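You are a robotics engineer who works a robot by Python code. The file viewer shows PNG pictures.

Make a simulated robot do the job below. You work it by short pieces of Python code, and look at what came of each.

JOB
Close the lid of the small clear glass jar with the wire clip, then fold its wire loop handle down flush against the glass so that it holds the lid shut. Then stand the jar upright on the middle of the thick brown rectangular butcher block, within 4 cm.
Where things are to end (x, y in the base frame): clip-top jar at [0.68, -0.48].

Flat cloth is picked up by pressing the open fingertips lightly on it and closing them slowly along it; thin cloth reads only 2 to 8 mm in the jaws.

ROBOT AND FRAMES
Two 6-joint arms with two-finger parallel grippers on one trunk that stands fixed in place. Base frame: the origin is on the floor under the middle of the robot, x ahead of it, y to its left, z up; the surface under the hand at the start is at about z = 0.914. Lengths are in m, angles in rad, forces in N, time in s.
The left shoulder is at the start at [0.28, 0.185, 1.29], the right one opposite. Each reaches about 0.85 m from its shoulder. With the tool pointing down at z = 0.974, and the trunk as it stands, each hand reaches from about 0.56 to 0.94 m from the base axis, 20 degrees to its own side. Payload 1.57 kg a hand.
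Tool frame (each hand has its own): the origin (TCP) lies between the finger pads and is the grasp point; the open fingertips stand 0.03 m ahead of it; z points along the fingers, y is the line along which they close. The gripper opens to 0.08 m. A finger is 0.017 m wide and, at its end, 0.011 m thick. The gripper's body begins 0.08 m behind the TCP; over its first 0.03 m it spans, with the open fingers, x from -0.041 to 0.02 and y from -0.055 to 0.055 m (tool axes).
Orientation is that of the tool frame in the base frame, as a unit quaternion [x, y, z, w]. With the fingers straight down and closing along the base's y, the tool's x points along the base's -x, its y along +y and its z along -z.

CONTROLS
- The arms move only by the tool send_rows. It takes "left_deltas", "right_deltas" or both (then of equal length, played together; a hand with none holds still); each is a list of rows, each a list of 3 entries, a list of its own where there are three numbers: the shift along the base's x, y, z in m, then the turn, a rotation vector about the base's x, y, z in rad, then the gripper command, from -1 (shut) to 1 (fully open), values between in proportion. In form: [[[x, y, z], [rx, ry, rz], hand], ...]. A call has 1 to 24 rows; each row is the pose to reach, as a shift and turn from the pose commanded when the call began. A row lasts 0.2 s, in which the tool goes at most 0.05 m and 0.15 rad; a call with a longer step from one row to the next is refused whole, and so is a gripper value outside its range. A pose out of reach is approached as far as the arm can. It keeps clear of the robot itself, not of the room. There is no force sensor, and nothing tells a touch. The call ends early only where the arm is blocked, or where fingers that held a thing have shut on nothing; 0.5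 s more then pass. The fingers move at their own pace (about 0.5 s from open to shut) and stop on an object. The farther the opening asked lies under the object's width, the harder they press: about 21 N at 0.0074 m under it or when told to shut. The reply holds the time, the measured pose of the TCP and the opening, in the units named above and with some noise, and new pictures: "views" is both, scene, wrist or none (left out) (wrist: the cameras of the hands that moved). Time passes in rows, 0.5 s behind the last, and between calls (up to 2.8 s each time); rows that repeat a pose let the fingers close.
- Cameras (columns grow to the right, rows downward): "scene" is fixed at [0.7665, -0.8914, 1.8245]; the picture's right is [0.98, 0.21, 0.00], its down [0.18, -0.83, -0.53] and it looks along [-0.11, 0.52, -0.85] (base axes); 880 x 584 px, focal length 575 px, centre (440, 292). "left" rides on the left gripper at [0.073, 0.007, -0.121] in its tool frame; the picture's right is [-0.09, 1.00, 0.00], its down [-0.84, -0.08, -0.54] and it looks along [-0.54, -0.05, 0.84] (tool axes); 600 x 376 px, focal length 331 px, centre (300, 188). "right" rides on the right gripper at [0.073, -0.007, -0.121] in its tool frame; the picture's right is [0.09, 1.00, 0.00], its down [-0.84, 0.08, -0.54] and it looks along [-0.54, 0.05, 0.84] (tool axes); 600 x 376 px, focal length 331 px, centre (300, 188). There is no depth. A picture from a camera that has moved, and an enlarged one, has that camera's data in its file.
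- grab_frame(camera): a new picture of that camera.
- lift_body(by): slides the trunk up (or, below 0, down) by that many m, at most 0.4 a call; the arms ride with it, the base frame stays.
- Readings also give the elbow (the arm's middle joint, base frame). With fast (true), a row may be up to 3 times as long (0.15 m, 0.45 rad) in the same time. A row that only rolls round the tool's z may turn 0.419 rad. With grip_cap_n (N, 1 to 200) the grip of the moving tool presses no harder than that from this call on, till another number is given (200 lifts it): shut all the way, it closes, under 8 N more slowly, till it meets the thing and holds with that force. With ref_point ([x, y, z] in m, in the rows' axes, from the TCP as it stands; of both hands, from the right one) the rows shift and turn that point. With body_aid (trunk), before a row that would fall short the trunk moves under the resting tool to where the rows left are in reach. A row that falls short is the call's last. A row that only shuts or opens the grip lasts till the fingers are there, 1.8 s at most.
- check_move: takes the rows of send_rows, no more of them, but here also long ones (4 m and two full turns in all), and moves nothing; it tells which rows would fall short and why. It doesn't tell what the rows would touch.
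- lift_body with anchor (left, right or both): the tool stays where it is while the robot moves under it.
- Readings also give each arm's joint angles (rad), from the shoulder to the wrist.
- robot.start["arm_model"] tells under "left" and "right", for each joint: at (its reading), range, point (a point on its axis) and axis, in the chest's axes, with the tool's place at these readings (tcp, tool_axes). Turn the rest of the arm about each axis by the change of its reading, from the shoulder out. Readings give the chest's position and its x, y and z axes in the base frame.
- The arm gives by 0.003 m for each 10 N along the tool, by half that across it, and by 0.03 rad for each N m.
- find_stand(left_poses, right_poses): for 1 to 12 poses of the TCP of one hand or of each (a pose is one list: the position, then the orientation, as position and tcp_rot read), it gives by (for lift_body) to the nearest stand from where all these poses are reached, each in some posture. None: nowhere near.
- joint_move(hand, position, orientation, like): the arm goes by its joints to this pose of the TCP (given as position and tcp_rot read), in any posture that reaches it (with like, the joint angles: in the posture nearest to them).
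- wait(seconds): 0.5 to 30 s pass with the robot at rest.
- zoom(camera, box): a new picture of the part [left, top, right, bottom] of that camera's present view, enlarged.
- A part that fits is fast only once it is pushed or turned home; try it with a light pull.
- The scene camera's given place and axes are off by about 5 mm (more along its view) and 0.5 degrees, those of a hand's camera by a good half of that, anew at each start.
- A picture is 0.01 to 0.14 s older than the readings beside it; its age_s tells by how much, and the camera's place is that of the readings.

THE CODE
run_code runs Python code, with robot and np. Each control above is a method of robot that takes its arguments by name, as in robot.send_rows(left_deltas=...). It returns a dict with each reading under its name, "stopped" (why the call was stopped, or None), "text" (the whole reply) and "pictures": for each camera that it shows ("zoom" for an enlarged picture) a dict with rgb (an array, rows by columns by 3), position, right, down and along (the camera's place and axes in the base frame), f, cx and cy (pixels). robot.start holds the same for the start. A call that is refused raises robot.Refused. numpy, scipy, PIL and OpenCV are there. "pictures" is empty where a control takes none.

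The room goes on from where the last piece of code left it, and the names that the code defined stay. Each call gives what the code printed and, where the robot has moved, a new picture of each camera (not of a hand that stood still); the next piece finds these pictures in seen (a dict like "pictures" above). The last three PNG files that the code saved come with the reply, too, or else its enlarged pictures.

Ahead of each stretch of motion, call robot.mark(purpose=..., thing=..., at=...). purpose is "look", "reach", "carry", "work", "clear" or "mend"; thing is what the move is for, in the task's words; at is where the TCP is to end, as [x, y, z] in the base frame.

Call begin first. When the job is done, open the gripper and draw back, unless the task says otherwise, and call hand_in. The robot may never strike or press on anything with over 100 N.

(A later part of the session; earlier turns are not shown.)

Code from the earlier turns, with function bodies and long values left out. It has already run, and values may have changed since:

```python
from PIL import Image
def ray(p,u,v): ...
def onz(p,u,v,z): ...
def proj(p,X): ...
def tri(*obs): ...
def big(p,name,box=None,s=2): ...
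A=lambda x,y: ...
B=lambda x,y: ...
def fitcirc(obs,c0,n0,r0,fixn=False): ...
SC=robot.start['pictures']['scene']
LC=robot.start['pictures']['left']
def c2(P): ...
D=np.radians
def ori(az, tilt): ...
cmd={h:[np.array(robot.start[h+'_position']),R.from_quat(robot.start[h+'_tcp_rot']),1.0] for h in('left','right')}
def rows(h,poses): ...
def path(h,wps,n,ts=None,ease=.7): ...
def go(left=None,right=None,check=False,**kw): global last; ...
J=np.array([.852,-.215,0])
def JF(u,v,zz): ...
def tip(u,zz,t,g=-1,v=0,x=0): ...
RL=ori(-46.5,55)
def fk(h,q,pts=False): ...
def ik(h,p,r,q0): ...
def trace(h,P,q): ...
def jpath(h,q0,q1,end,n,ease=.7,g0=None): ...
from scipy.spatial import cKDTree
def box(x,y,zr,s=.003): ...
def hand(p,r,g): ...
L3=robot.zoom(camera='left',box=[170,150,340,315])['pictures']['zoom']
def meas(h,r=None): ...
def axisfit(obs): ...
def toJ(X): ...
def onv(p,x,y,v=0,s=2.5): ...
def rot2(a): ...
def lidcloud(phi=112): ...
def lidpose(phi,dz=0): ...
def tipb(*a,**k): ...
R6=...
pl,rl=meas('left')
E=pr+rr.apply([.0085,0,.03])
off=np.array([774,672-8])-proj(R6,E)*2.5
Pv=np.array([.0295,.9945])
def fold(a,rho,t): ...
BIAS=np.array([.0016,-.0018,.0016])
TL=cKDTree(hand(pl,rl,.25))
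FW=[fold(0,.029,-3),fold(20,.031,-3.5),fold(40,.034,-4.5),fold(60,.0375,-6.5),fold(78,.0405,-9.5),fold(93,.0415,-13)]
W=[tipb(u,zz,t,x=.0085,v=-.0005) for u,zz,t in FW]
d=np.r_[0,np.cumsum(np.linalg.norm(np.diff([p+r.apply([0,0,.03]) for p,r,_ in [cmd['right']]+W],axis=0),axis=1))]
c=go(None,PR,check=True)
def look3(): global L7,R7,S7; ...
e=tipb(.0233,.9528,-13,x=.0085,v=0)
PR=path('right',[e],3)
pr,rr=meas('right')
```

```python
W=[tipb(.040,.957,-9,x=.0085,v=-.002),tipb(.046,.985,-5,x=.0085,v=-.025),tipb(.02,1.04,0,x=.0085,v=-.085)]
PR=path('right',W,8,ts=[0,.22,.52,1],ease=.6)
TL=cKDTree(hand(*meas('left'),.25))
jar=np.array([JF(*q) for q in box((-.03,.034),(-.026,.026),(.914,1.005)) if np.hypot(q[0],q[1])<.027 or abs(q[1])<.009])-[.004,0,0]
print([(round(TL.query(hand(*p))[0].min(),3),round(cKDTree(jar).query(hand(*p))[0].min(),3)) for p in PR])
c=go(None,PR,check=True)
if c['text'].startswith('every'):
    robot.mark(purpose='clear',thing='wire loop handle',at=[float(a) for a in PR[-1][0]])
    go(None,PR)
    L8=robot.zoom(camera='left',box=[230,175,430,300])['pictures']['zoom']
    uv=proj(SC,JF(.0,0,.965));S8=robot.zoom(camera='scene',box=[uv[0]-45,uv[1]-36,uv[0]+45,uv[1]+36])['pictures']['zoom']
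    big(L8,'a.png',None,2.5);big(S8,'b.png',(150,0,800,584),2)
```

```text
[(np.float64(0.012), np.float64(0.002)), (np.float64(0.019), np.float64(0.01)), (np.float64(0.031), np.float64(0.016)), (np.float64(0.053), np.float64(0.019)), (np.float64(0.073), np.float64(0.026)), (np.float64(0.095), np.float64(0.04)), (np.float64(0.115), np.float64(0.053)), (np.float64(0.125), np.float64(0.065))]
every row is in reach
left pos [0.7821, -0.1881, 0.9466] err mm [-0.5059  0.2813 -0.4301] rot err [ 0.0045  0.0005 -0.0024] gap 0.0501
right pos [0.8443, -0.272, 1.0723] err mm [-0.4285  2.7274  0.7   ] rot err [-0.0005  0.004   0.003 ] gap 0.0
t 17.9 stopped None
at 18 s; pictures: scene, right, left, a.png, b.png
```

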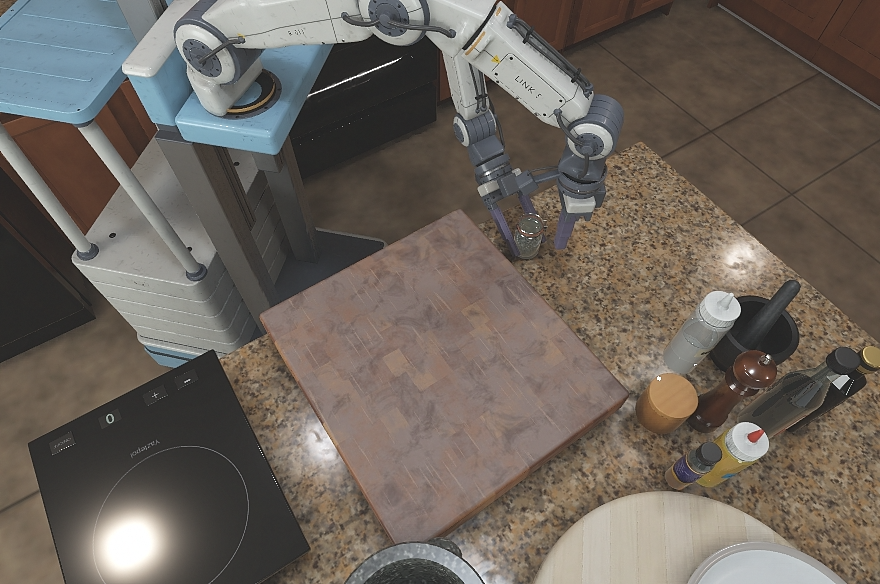

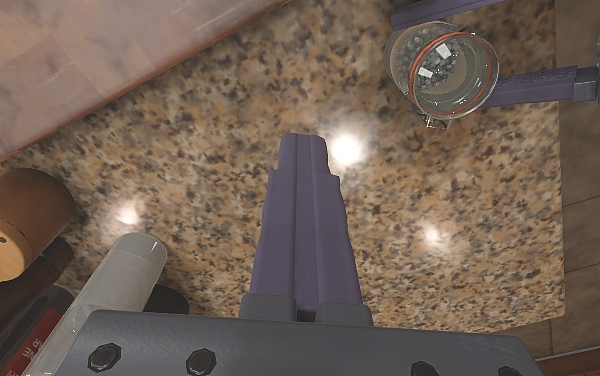

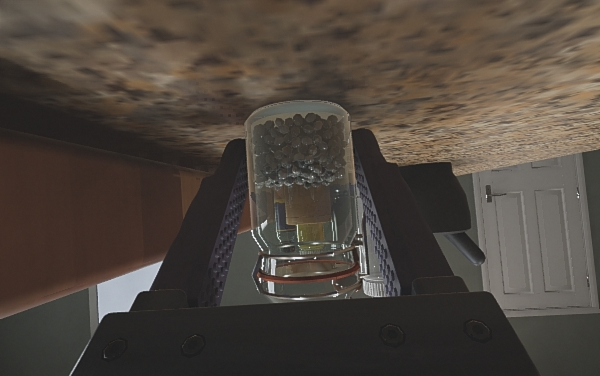

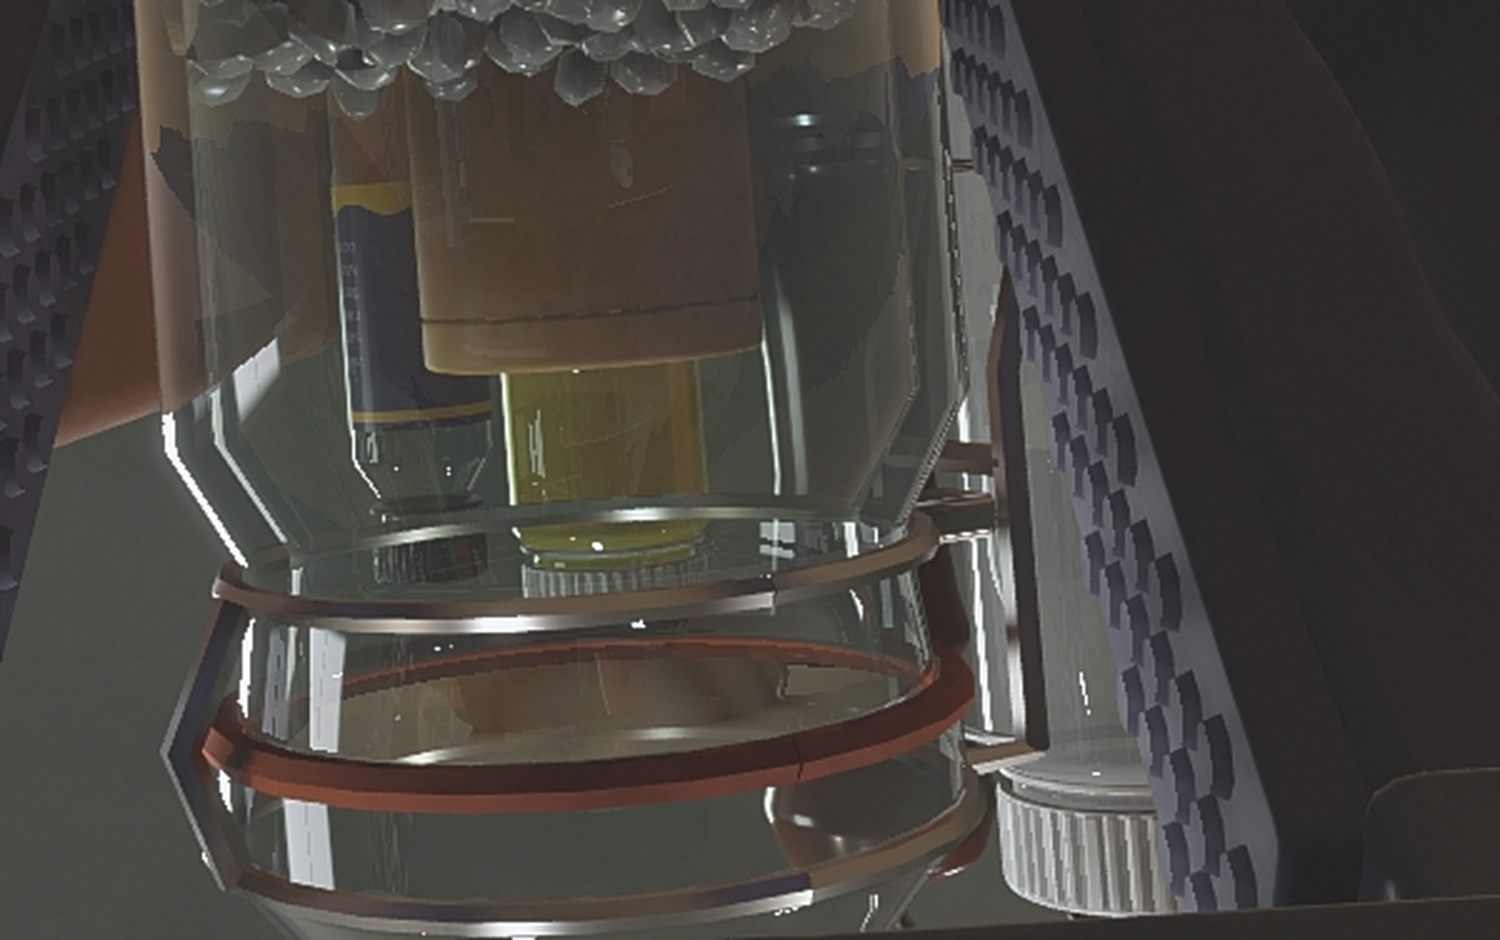

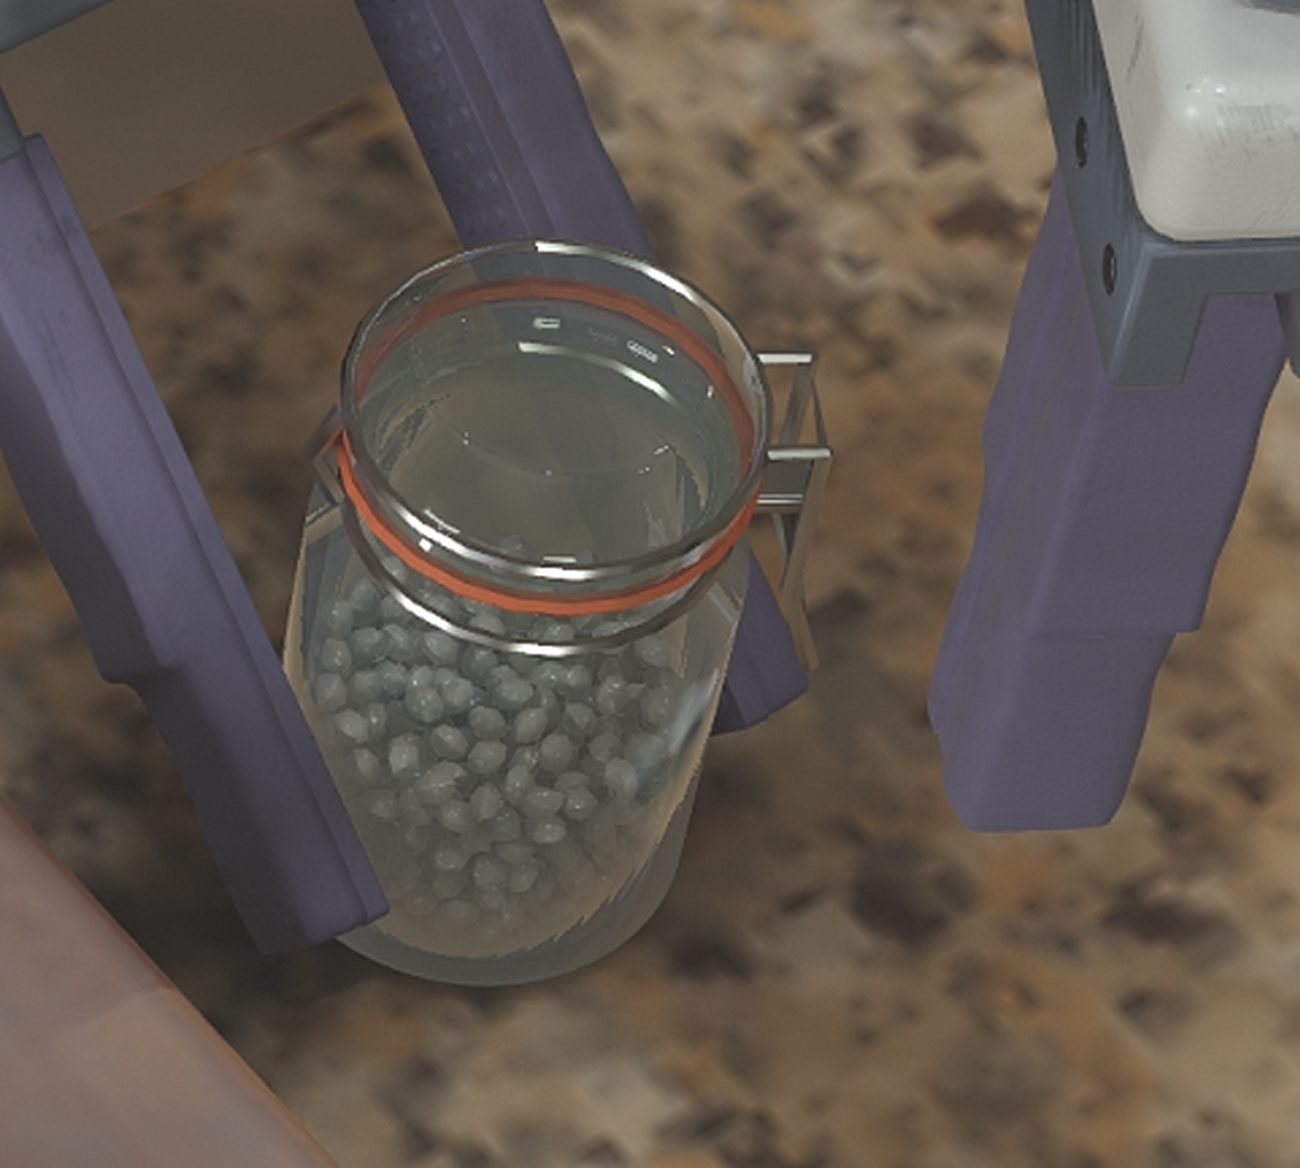

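```python
LF=robot.grab_frame(camera='left')['pictures']['left'];RF=robot.grab_frame(camera='right')['pictures']['right']
def bright(p,name,s=2.5,g=.6):
    im=(255*(p['rgb']/255.)**g).astype(np.uint8);Image.fromarray(im).resize((int(im.shape[1]*s),int(im.shape[0]*s)),Image.LANCZOS).save(name)
bright(LF,'a.png');bright(RF,'b.png',g=.9);bright(LC,'c.png',g=.7)
print(LF['position'],RF['position'])
```

```text
[ 0.6901 -0.0807  0.9563] [ 0.7762 -0.2962  1.1928]
at 18 s; pictures: a.png, b.png, c.png
```

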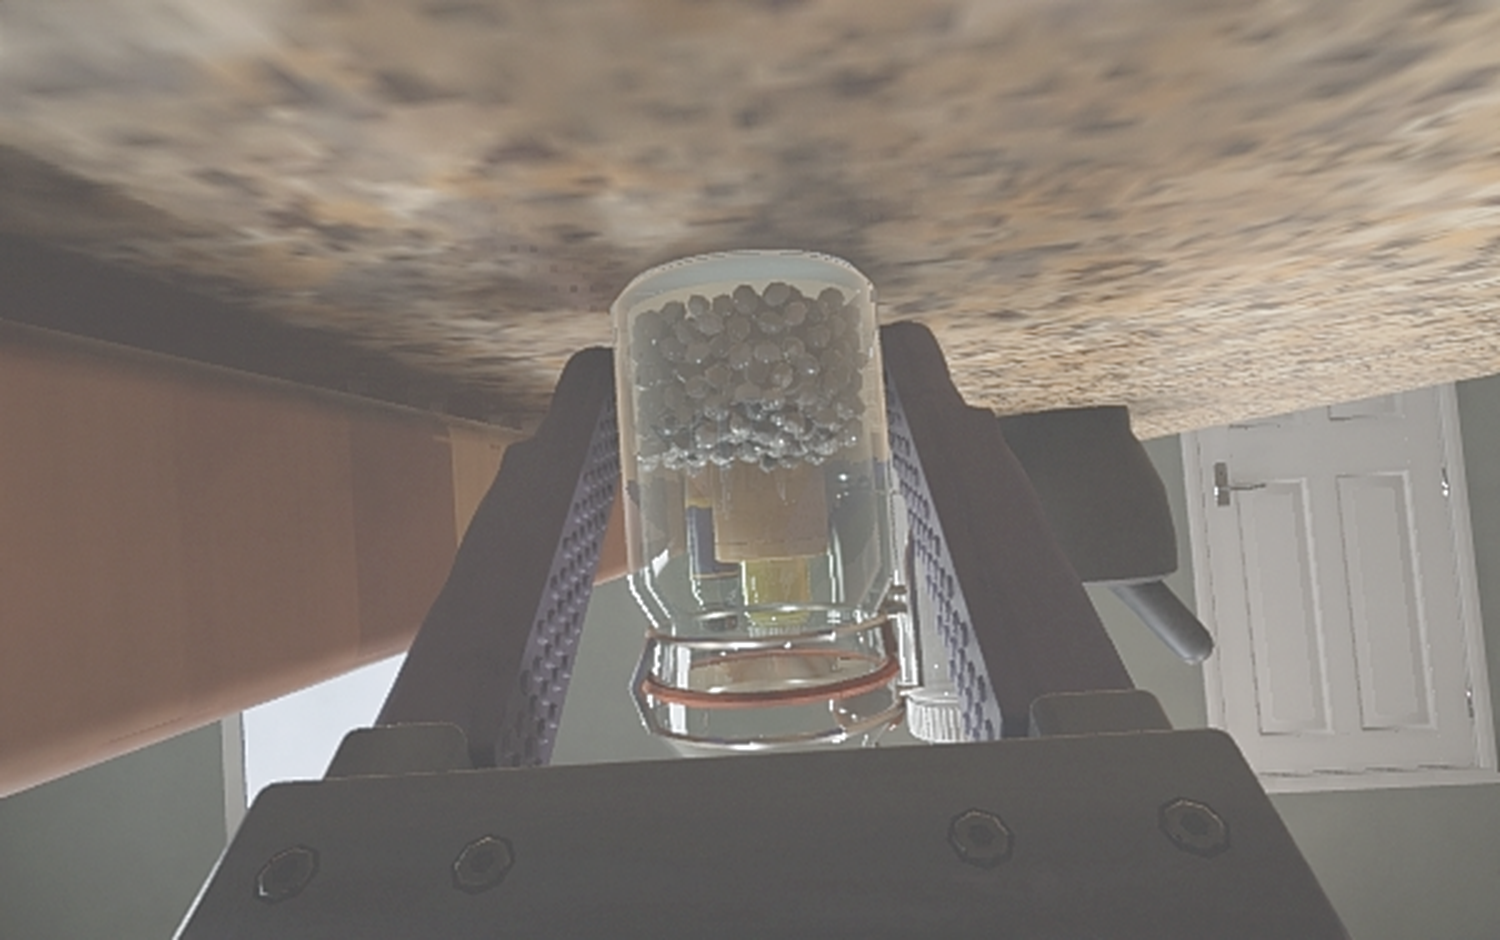

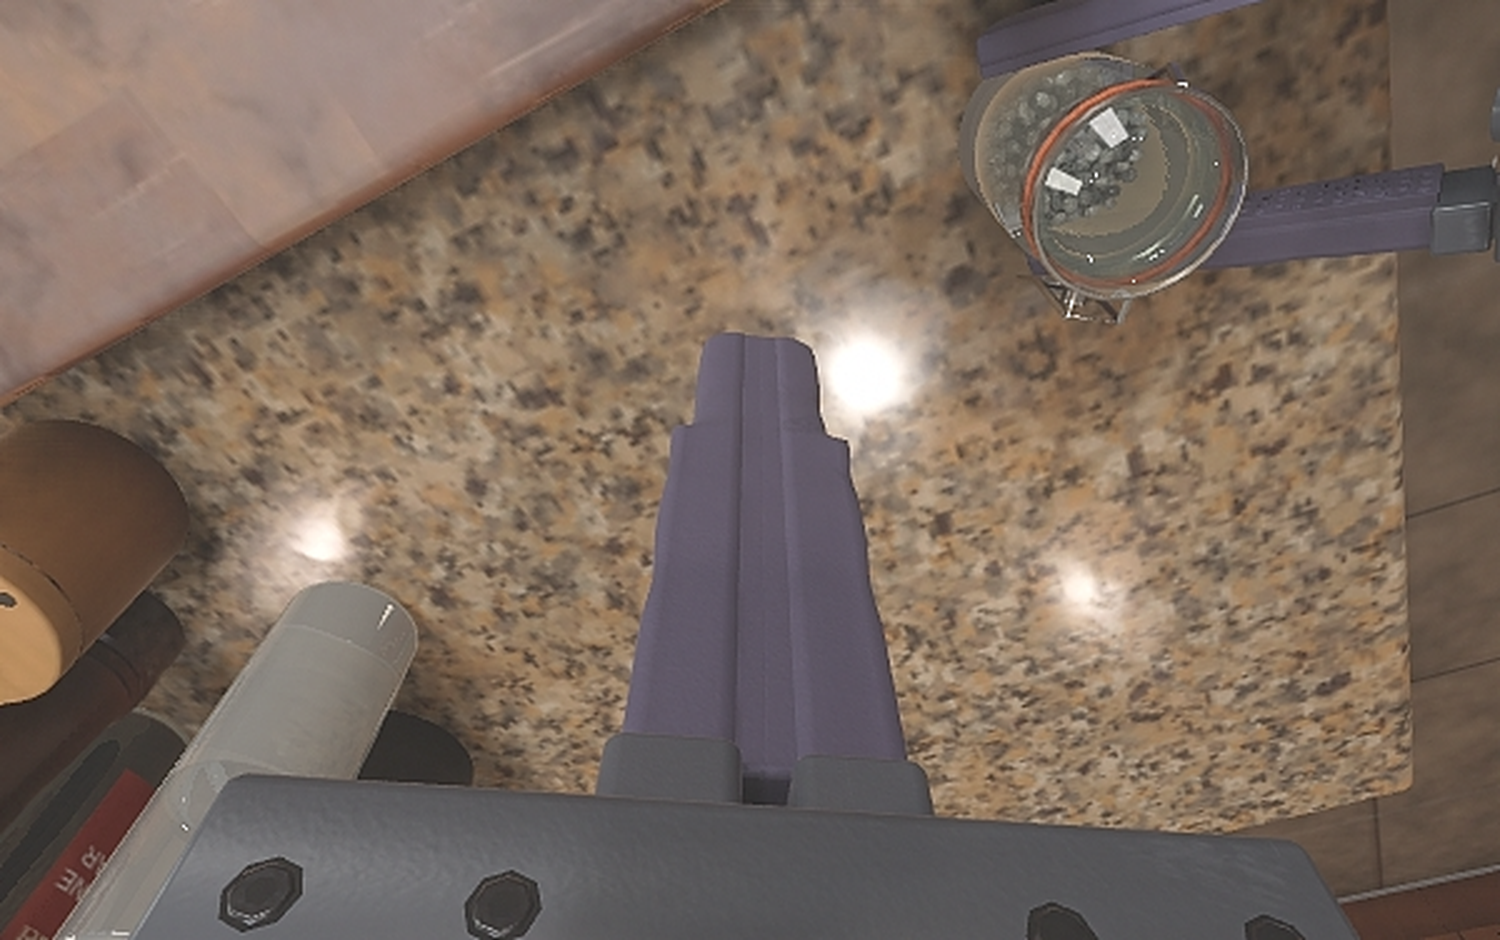

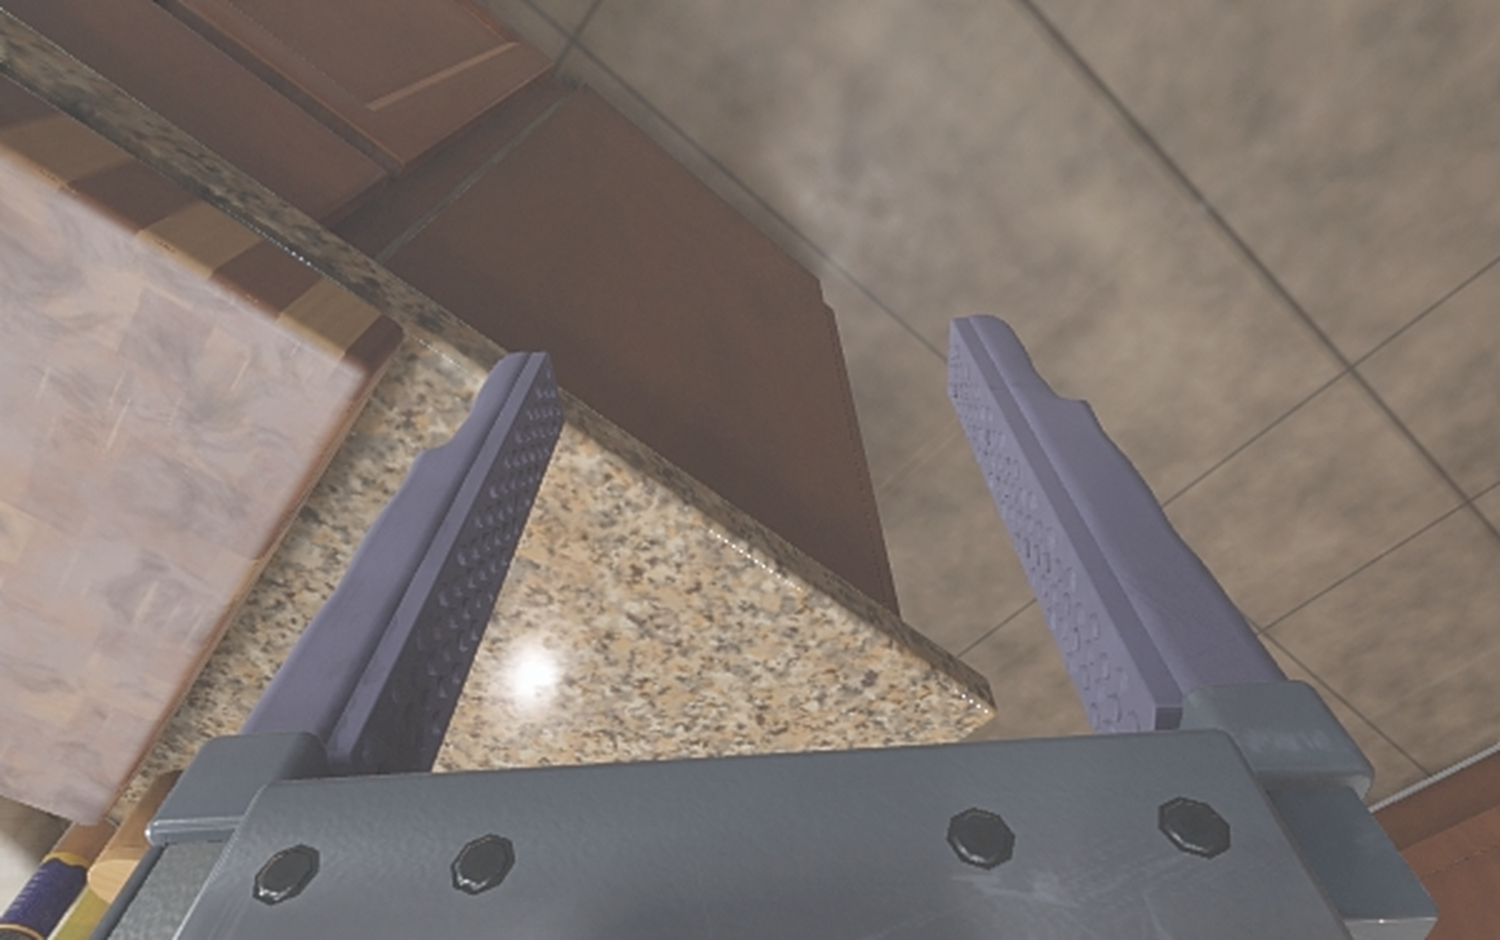

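```python
a=onz(RF,0,407/2.5,.982);b=onz(RF,730/2.5,0,.982);t_=(a-b)/np.linalg.norm(a-b);n_=np.array([-t_[1],t_[0],0]);print(a,b,n_)
def onplane(p,x,y,ins):
    o,d=ray(p,x/2.5,y/2.5);return o+d*((b-ins*n_-o)@n_)/(d@n_)
for ins in(.0015,.005):
    print(ins,[onplane(LF,*q,ins) for q in[(0,797),(240,710),(405,651),(610,578),(0,320),(450,418)]])
    print('from above',[onplane(L3,*q,ins) for q in[(0,118),(300,165),(580,205)]])
print('far edge',[ (zz,onz(L3,0,272/2.5,zz)) for zz in(.984,.988,.992)])
print(tri((SC,460,210),(LC,365/2.5,372/2.5)),tri((SC,627,394),(LC,97/2.5,824/2.5)))
for zz in(.985,.99):
  c=[onz(SC,*q,zz) for q in [(460,209),(629,394),(404,560),(260,315)]];print(zz,c,np.mean(c,0))
for az in(-62,-68,-72):
    R2_=ori(az,55);Lf=np.array([.678,-.48,.939+.074])-.014*R2_.apply([0,0,1]);L0=cmd['left'][0]
    PL=path('left',[(L0+[0,0,.075],RL,-1),(L0+[-.015,-.045,.112],ori(-46.5+(az+46.5)*.16,55),-1),(Lf+[.012,.035,.04],ori(az+2,55),-1),(Lf+[0,0,.012],R2_,-1)],14)
    print(az);trace('left',PL,last['left_joint angles']);go(PL,check=True)
```

```text
[ 0.958  -0.4602  0.982 ] [ 0.788 -0.297  0.982] [0.6924 0.7215 0.    ]
0.0015 [array([ 0.6857, -0.2009,  0.9807]), array([ 0.7113, -0.2255,  0.9805]), array([ 0.7456, -0.2583,  0.9803]), array([ 0.8587, -0.3669,  0.98  ]), array([ 0.6871, -0.2022,  0.9293]), array([ 0.7649, -0.2769,  0.9295])]
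from above [array([ 0.7433, -0.2561,  0.9869]), array([ 0.791 , -0.3019,  0.9878]), array([ 0.8774, -0.3849,  0.9886])]
0.005 [array([ 0.6855, -0.2056,  0.9817]), array([ 0.7122, -0.2311,  0.9814]), array([ 0.7478, -0.2653,  0.9813]), array([ 0.8653, -0.3781,  0.9809]), array([ 0.687 , -0.2069,  0.9283]), array([ 0.7678, -0.2845,  0.9285])]
from above [array([ 0.7447, -0.2623,  0.9861]), array([ 0.7937, -0.3094,  0.987 ]), array([ 0.8827, -0.3947,  0.9879])]
far edge [(0.984, array([ 0.8265, -0.6371,  0.984 ])), (0.988, array([ 0.8088, -0.5567,  0.988 ])), (0.992, array([ 0.791 , -0.4763,  0.992 ]))]
(array([ 0.6528, -0.1782,  0.9778]), [np.float64(0.0029045931311038643), np.float64(0.0029045931311038596)]) (array([ 0.9812, -0.4889,  0.9751]), [np.float64(0.0018156354508397437), np.float64(0.00181563545083971)])
0.985 [array([ 0.6508, -0.1834,  0.985 ]), array([ 0.9801, -0.4941,  0.985 ]), array([ 0.6967, -0.797 ,  0.985 ]), array([ 0.367 , -0.4831,  0.985 ])] [ 0.6737 -0.4894  0.985 ]
0.99 [array([ 0.6514, -0.1876,  0.99  ]), array([ 0.9789, -0.4964,  0.99  ]), array([ 0.6971, -0.7976,  0.99  ]), array([ 0.3694, -0.4855,  0.99  ])] [ 0.6742 -0.4918  0.99  ]
-62
[-0.57  1.25  0.    1.58 -0.33 -0.67  0.12] 0.0
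[-0.57  1.19  0.    1.63 -0.33 -0.65  0.13] 0.0
[-0.57  1.12  0.    1.67 -0.34 -0.62  0.14] 0.0
[-0.58  1.06  0.    1.7  -0.36 -0.59  0.16] 0.0
[-0.63  1.01  0.    1.68 -0.35 -0.53  0.18] 0.0
[-0.69  1.03  0.    1.62 -0.33 -0.48  0.19] 0.0
[-0.75  1.05  0.    1.56 -0.3  -0.44  0.19] 0.0
[-0.82  1.08  0.    1.47 -0.28 -0.38  0.19] 0.0
[-0.88  1.12  0.    1.37 -0.27 -0.32  0.2 ] 0.0
[-0.93  1.16  0.    1.27 -0.28 -0.26  0.22] 0.0
[-0.96  1.21  0.    1.16 -0.33 -0.19  0.28] 0.0
[-0.99  1.26  0.    1.05 -0.42 -0.14  0.38] 0.0
[-1.01  1.33  0.    0.95 -0.54 -0.11  0.5 ] 0.0
[-1.02  1.38  0.    0.87 -0.7  -0.08  0.66] 0.0
left hand would fall short: row 12 (row 12: the arm would meet the other arm; short by 0.014 m and 0.017 rad; another posture of the arm reaches the last pose; with body_aid the robot looks for a place from which the rows are in reach)
-68
[-0.57  1.25  0.    1.58 -0.33 -0.67  0.12] 0.0
[-0.57  1.19  0.    1.63 -0.33 -0.65  0.13] 0.0
[-0.57  1.12  0.    1.67 -0.34 -0.62  0.14] 0.0
[-0.58  1.06  0.    1.7  -0.36 -0.59  0.16] 0.0
[-0.63  1.02  0.    1.67 -0.38 -0.53  0.2 ] 0.0
[-0.68  1.03  0.    1.62 -0.39 -0.49  0.22] 0.0
[-0.74  1.05  0.    1.55 -0.42 -0.44  0.26] 0.0
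[-0.79  1.09  0.    1.46 -0.47 -0.39  0.32] 0.0
[-0.85  1.13  0.    1.36 -0.55 -0.34  0.4 ] 0.0
[-0.89  1.17  0.    1.25 -0.67 -0.29  0.53] 0.0
[-0.93  1.22  0.    1.14 -0.84 -0.24  0.7 ] 0.0
[-0.95  1.27  0.    1.03 -1.03 -0.2   0.89] 0.0
[-0.97  1.34  0.    0.92 -1.19 -0.18  1.06] 0.0
[-0.98  1.39  0.    0.84 -1.34 -0.17  1.22] 0.0
every row is in reach
-72
[-0.57  1.25  0.    1.58 -0.33 -0.67  0.12] 0.0
[-0.57  1.19  0.    1.63 -0.33 -0.65  0.13] 0.0
[-0.57  1.12  0.    1.67 -0.34 -0.62  0.14] 0.0
[-0.58  1.06  0.    1.7  -0.36 -0.59  0.16] 0.0
[-0.62  1.02  0.    1.67 -0.4  -0.53  0.21] 0.0
[-0.67  1.03  0.    1.62 -0.44 -0.49  0.25] 0.0
[-0.73  1.06  0.    1.54 -0.5  -0.45  0.31] 0.0
[-0.78  1.09  0.    1.45 -0.6  -0.4   0.4 ] 0.0
[-0.83  1.13  0.    1.34 -0.73 -0.36  0.53] 0.0
[-0.87  1.18  0.    1.23 -0.89 -0.32  0.69] 0.0
[-0.9   1.23  0.    1.11 -1.09 -0.28  0.89] 0.0
[-0.93  1.28  0.    1.   -1.28 -0.26  1.09] 0.0
[-0.95  1.35  0.    0.89 -1.42 -0.25  1.24] 0.0
[-0.96  1.41  0.    0.8  -1.54 -0.24  1.36] 0.0
every row is in reach
at 18 s; pictures: scene
```

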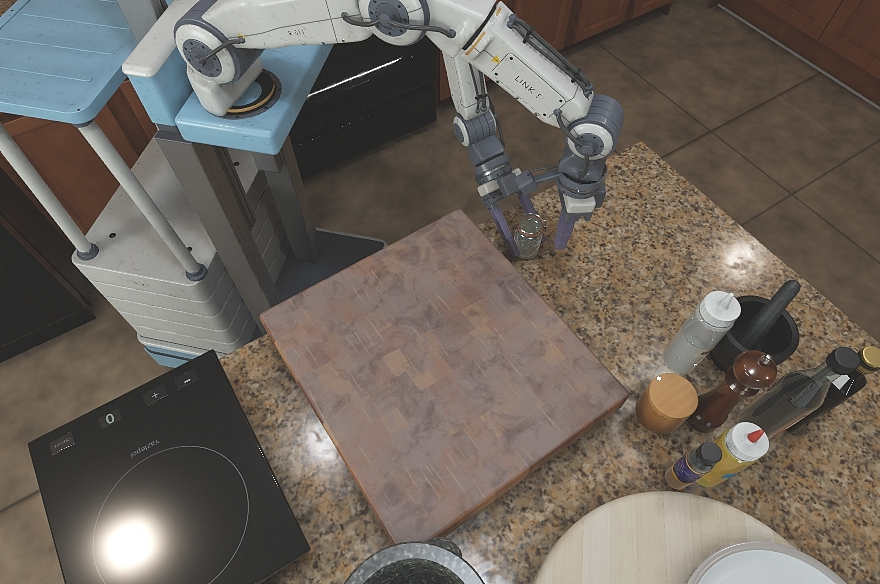

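```python
az=-63;R2_=ori(az,55);L0=cmd['left'][0].copy();DZ=.069
Lf=np.array([.679,-.482,.939+DZ])-.014*R2_.apply([0,0,1])
N=18
PL=path('left',[(L0+[0,0,.070],RL,-1),(L0+[-.010,-.04,.108],ori(-48.5,55),-1),(Lf+[.016,.035,.036],ori(az+2,55),-1),(Lf+[0,0,.008],R2_,-1)],N,ts=[0,.22,.40,.85,1],ease=.7)
Rp=(np.array([.45,-.57,1.18]),ori(10,0),1)
PR=path('right',[(np.array([.68,-.46,1.15]),ori(13,0),.2),Rp],16,ease=.6);PR+= [PR[-1]]*(N-16)
def arm(h,q):
    p,r,P=fk(h,q,True);K=[P[1],P[3],P[4],P[5],p+r.apply([0,0,.04])]
    return np.vstack([np.linspace(a,b,25) for a,b in zip(K,K[1:])])
ql,qr=last['left_joint angles'],last['right_joint angles']
for l,r_ in zip(PL,PR):
    ql,_=ik('left',l[0],l[1],ql);qr,_=ik('right',r_[0],r_[1],qr)
    h=hand(l[0],l[1],.25);jc=l[0]+l[1].apply([0,0,.014]);h=np.vstack([h,jc+box((-.026,.026),(-.026,.026),(-.025,.066),.01)])
    dn=np.maximum((h-b)@n_,0);dz=np.maximum(h[:,2]-.985,0)
    print(np.round(ql,2),'arms',round(cKDTree(arm('left',ql)).query(arm('right',qr))[0].min(),3),'hands',round(cKDTree(h).query(hand(*r_))[0].min(),3),'block',round(np.hypot(dn,dz).min(),3))
print([np.linalg.norm(np.diff([p[0] for p in [cmd[h]]+P],axis=0),axis=1).max() for h,P in(('left',PL),('right',PR))])
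c=go(PL,PR,check=True)
o,d=ray(LF,750/2.5,251/2.5);jc=meas('left')[0]+meas('left')[1].apply([0,0,.016]);k=(np.linalg.norm((jc-o)[:2])-.0235)/np.linalg.norm(d[:2]);print('jar base z',o+d*k)
```

```text
[-0.57  1.27  0.    1.57 -0.32 -0.67  0.12] arms 0.134 hands 0.065 block 0.035
[-0.57  1.24  0.    1.59 -0.33 -0.66  0.12] arms 0.141 hands 0.075 block 0.035
[-0.57  1.2   0.    1.62 -0.33 -0.65  0.13] arms 0.153 hands 0.091 block 0.035
[-0.57  1.15  0.    1.65 -0.34 -0.63  0.14] arms 0.171 hands 0.111 block 0.036
[-0.57  1.1   0.    1.68 -0.35 -0.62  0.15] arms 0.195 hands 0.134 block 0.037
[-0.58  1.06  0.    1.69 -0.36 -0.59  0.16] arms 0.216 hands 0.151 block 0.035
[-0.61  1.03  0.    1.68 -0.35 -0.54  0.18] arms 0.228 hands 0.16 block 0.036
[-0.65  1.03  0.    1.64 -0.34 -0.5   0.19] arms 0.24 hands 0.167 block 0.037
[-0.71  1.05  0.    1.58 -0.33 -0.47  0.19] arms 0.245 hands 0.168 block 0.037
[-0.77  1.08  0.    1.5  -0.32 -0.41  0.21] arms 0.244 hands 0.164 block 0.037
[-0.83  1.12  0.    1.39 -0.33 -0.35  0.23] arms 0.24 hands 0.161 block 0.036
[-0.89  1.17  0.    1.28 -0.36 -0.28  0.27] arms 0.235 hands 0.165 block 0.036
[-0.93  1.22  0.    1.17 -0.42 -0.22  0.35] arms 0.223 hands 0.166 block 0.035
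[-0.96  1.26  0.    1.07 -0.52 -0.17  0.45] arms 0.215 hands 0.17 block 0.034
[-0.98  1.3   0.    0.99 -0.63 -0.14  0.57] arms 0.209 hands 0.179 block 0.029
[-0.99  1.35  0.    0.92 -0.74 -0.11  0.68] arms 0.204 hands 0.187 block 0.02
[-1.    1.39  0.    0.86 -0.85 -0.1   0.8 ] arms 0.2 hands 0.181 block 0.012
[-1.01  1.42  0.    0.82 -0.95 -0.09  0.9 ] arms 0.197 hands 0.177 block 0.006
[np.float64(0.04319671866855845), np.float64(0.03979031213069831)]
every row is in reach
jar base z [ 0.7774 -0.1783  0.9154]
at 18 s; pictures: scene
```

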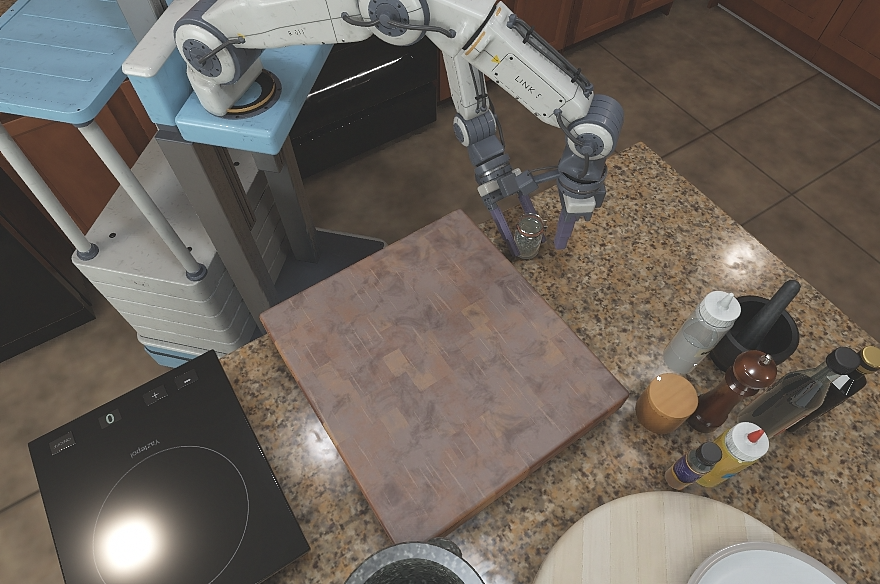

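```python
robot.mark(purpose='carry',thing='clip-top jar',at=[float(a) for a in Lf])
go(PL,PR);print(last['left_joint angles'],last['chest position'])
L9=robot.grab_frame(camera='left')['pictures']['left'];R9f=robot.grab_frame(camera='right')['pictures']['right'];S9=robot.grab_frame(camera='scene')['pictures']['scene']
uv=proj(R9f,[.679,-.482,1.01]);R9=robot.zoom(camera='right',box=[uv[0]-60,uv[1]-50,uv[0]+60,uv[1]+50])['pictures']['zoom']
bright(L9,'a.png',g=.8);big(R9,'b.png',None,2.5)
```

```text
left pos [0.6718, -0.472, 1.0232] err mm [-1.9936 -0.2182 -0.8301] rot err [ 0.0013  0.0003 -0.0012] gap 0.0501
right pos [0.4494, -0.5668, 1.1787] err mm [-0.6  3.2 -1.3] rot err [0.0018 0.0022 0.0017] gap 0.0805
t 22.1 stopped None
[-1.011, 1.417, 0.0, 0.819, -0.937, -0.089, 0.885] [0.2808, -0.0006, 1.2894]
at 22 s; pictures: scene, right, left, a.png, b.png
```

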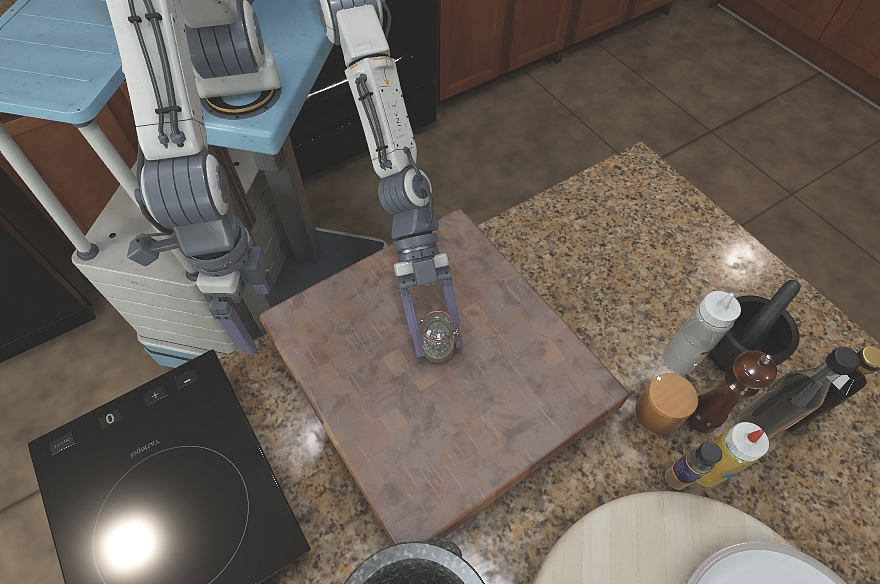

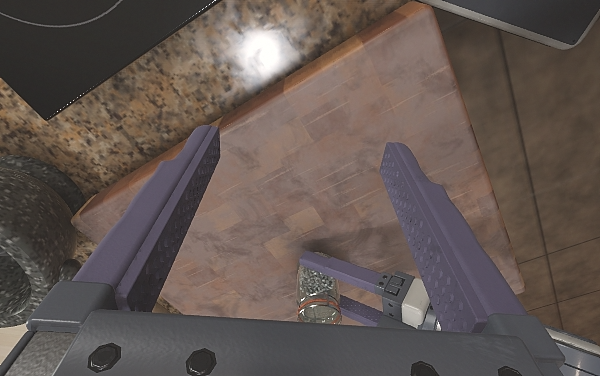

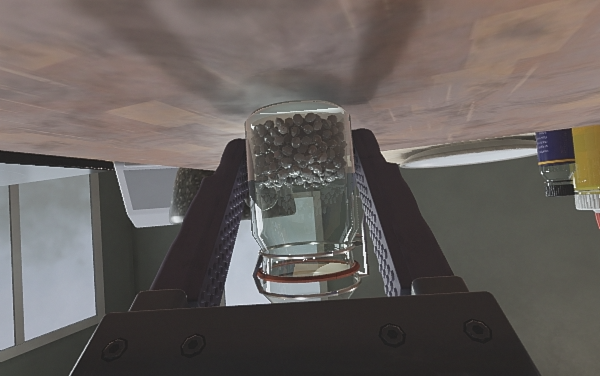

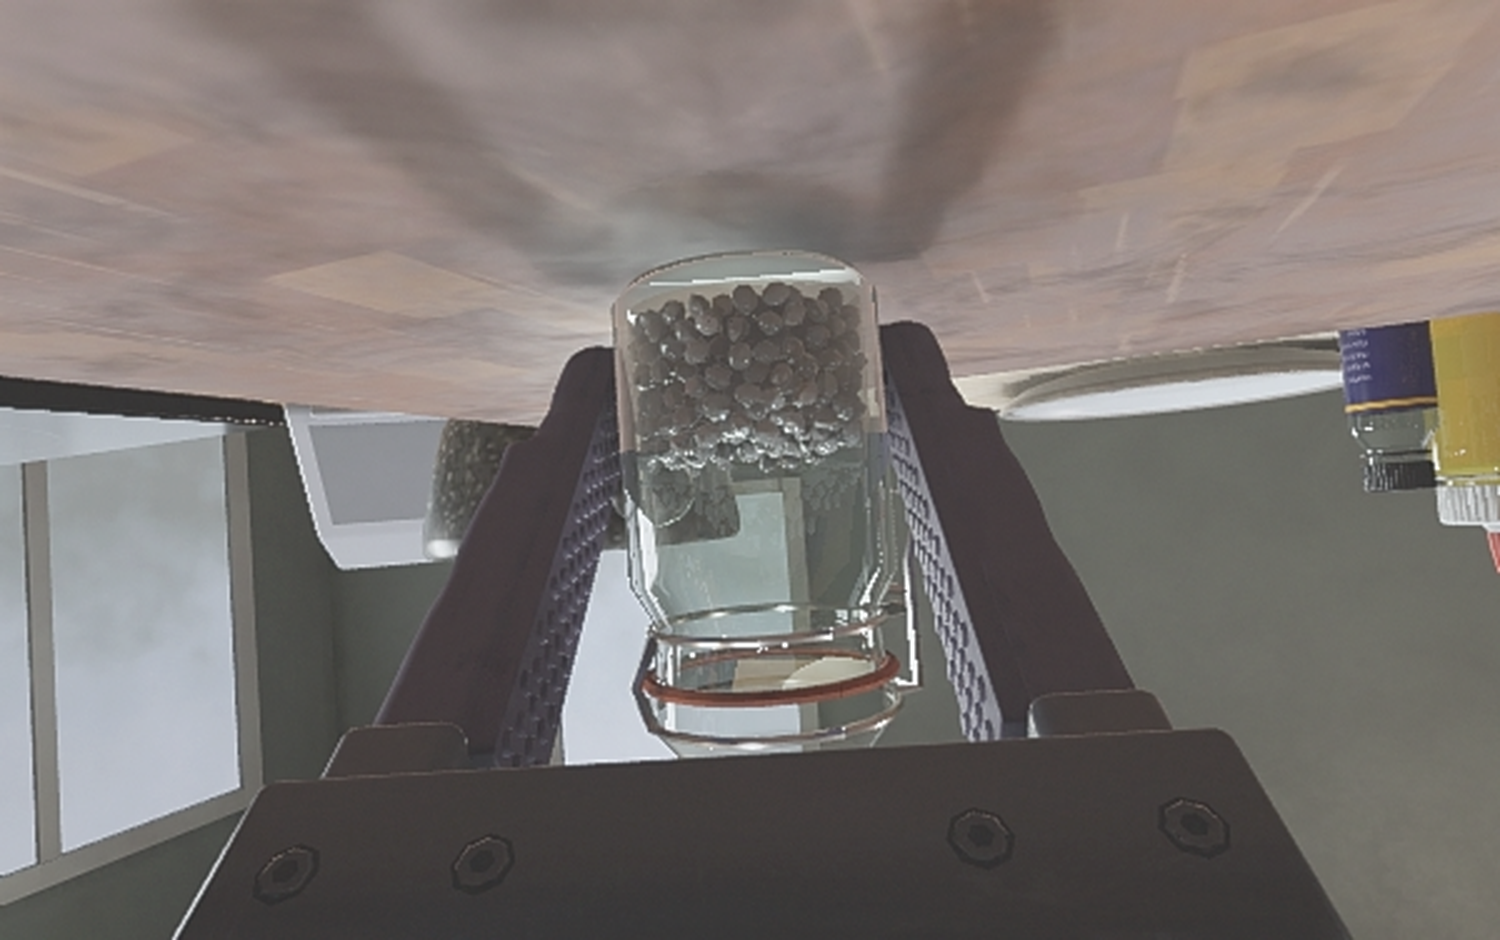

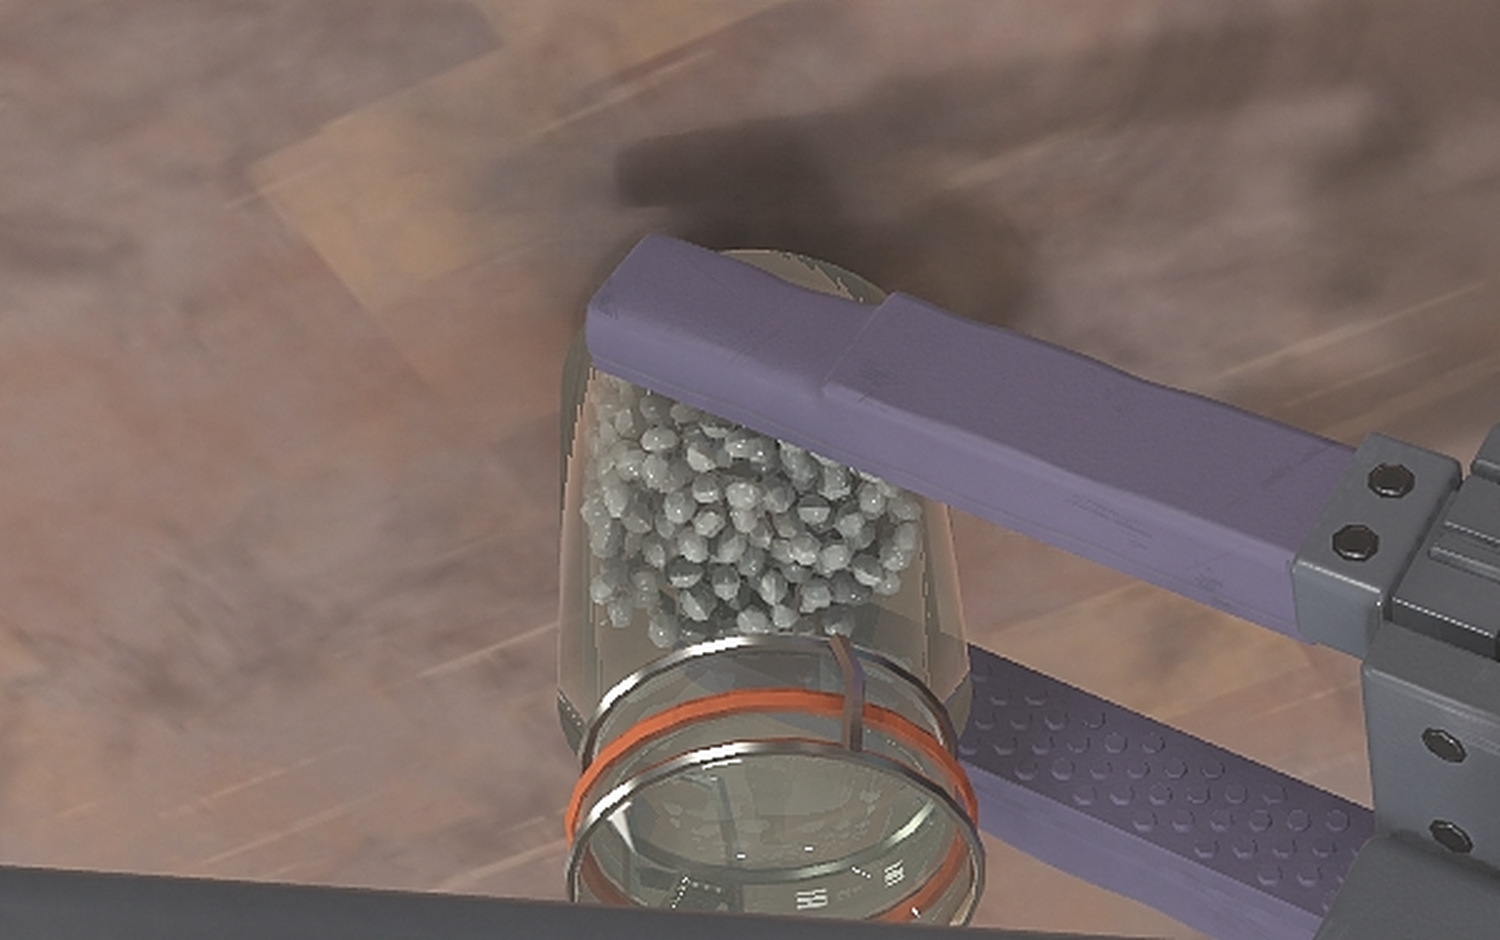

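```python
S10=robot.zoom(camera='scene',box=[370,300,470,390])['pictures']['zoom'];big(S10,'a.png',None,1.5)
for l,s_ in[((385,252),(400,349)),((268,280),(384,358)),((460,322),(397,376))]:
    print(tri((L9,l[0]/2.5,l[1]/2.5),(S9,*s_)))
pl,rl=meas('left');jc=pl+rl.apply([0,0,.016]);print(jc,L9['position'],proj(S10,[jc[0],jc[1],pl[2]+.049])*1.5)
for zz in(.978,.982,.986):print(zz,[np.round(proj(S10,onz(L9,x/2.5,y/2.5,zz))*1.5) for x,y in[(385,252),(268,280),(460,322)]])
```

```text
(array([ 0.6146, -0.4942,  0.9842]), [np.float64(0.0014046653460853898), np.float64(0.0014046653460854457)])
(array([ 0.5941, -0.5155,  0.984 ]), [np.float64(0.0021406315191078145), np.float64(0.0021406315191079004)])
(array([ 0.6262, -0.5414,  0.9854]), [np.float64(0.00562770879753962), np.float64(0.005627708797539558)])
[ 0.6777 -0.4837  1.014 ] [ 0.6132 -0.3428  1.0317] [856.2812 239.7117]
0.978 [array([457., 597.]), array([293., 693.]), array([480., 929.])]
0.982 [array([474., 518.]), array([322., 607.]), array([495., 821.])]
0.986 [array([490., 441.]), array([352., 521.]), array([509., 715.])]
at 22 s; pictures: a.png
```

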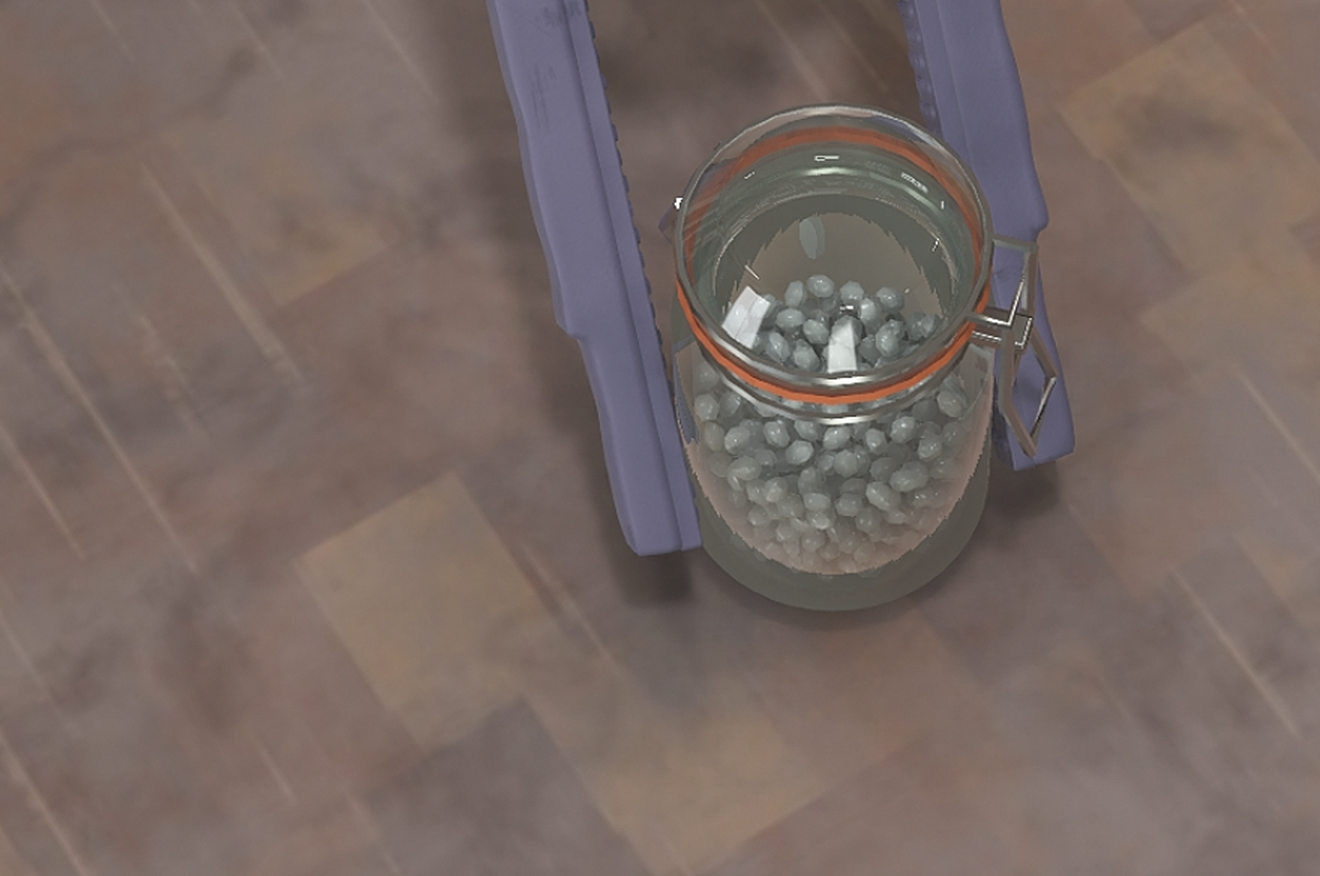

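```python
e=(cmd['left'][0]+[.001,.0005,-.0092],R2_,-1)
PL=path('left',[e],3,ease=.8)
robot.mark(purpose='carry',thing='clip-top jar',at=[float(a) for a in e[0]])
go(PL)
L10=robot.zoom(camera='left',box=[200,60,400,310])['pictures']['zoom'];bright(L10,'a.png',g=.8)
```

```text
left pos [0.6741, -0.4722, 1.0174] err mm [-0.6936 -0.9182  2.5699] rot err [-0.0028 -0.0013  0.0005] gap 0.0501
right pos [0.4493, -0.5667, 1.1788] err mm [-0.7  3.3 -1.2] rot err [0.0018 0.0022 0.0017] gap 0.0805
t 23.1 stopped None
at 23 s; pictures: scene, left, a.png
```

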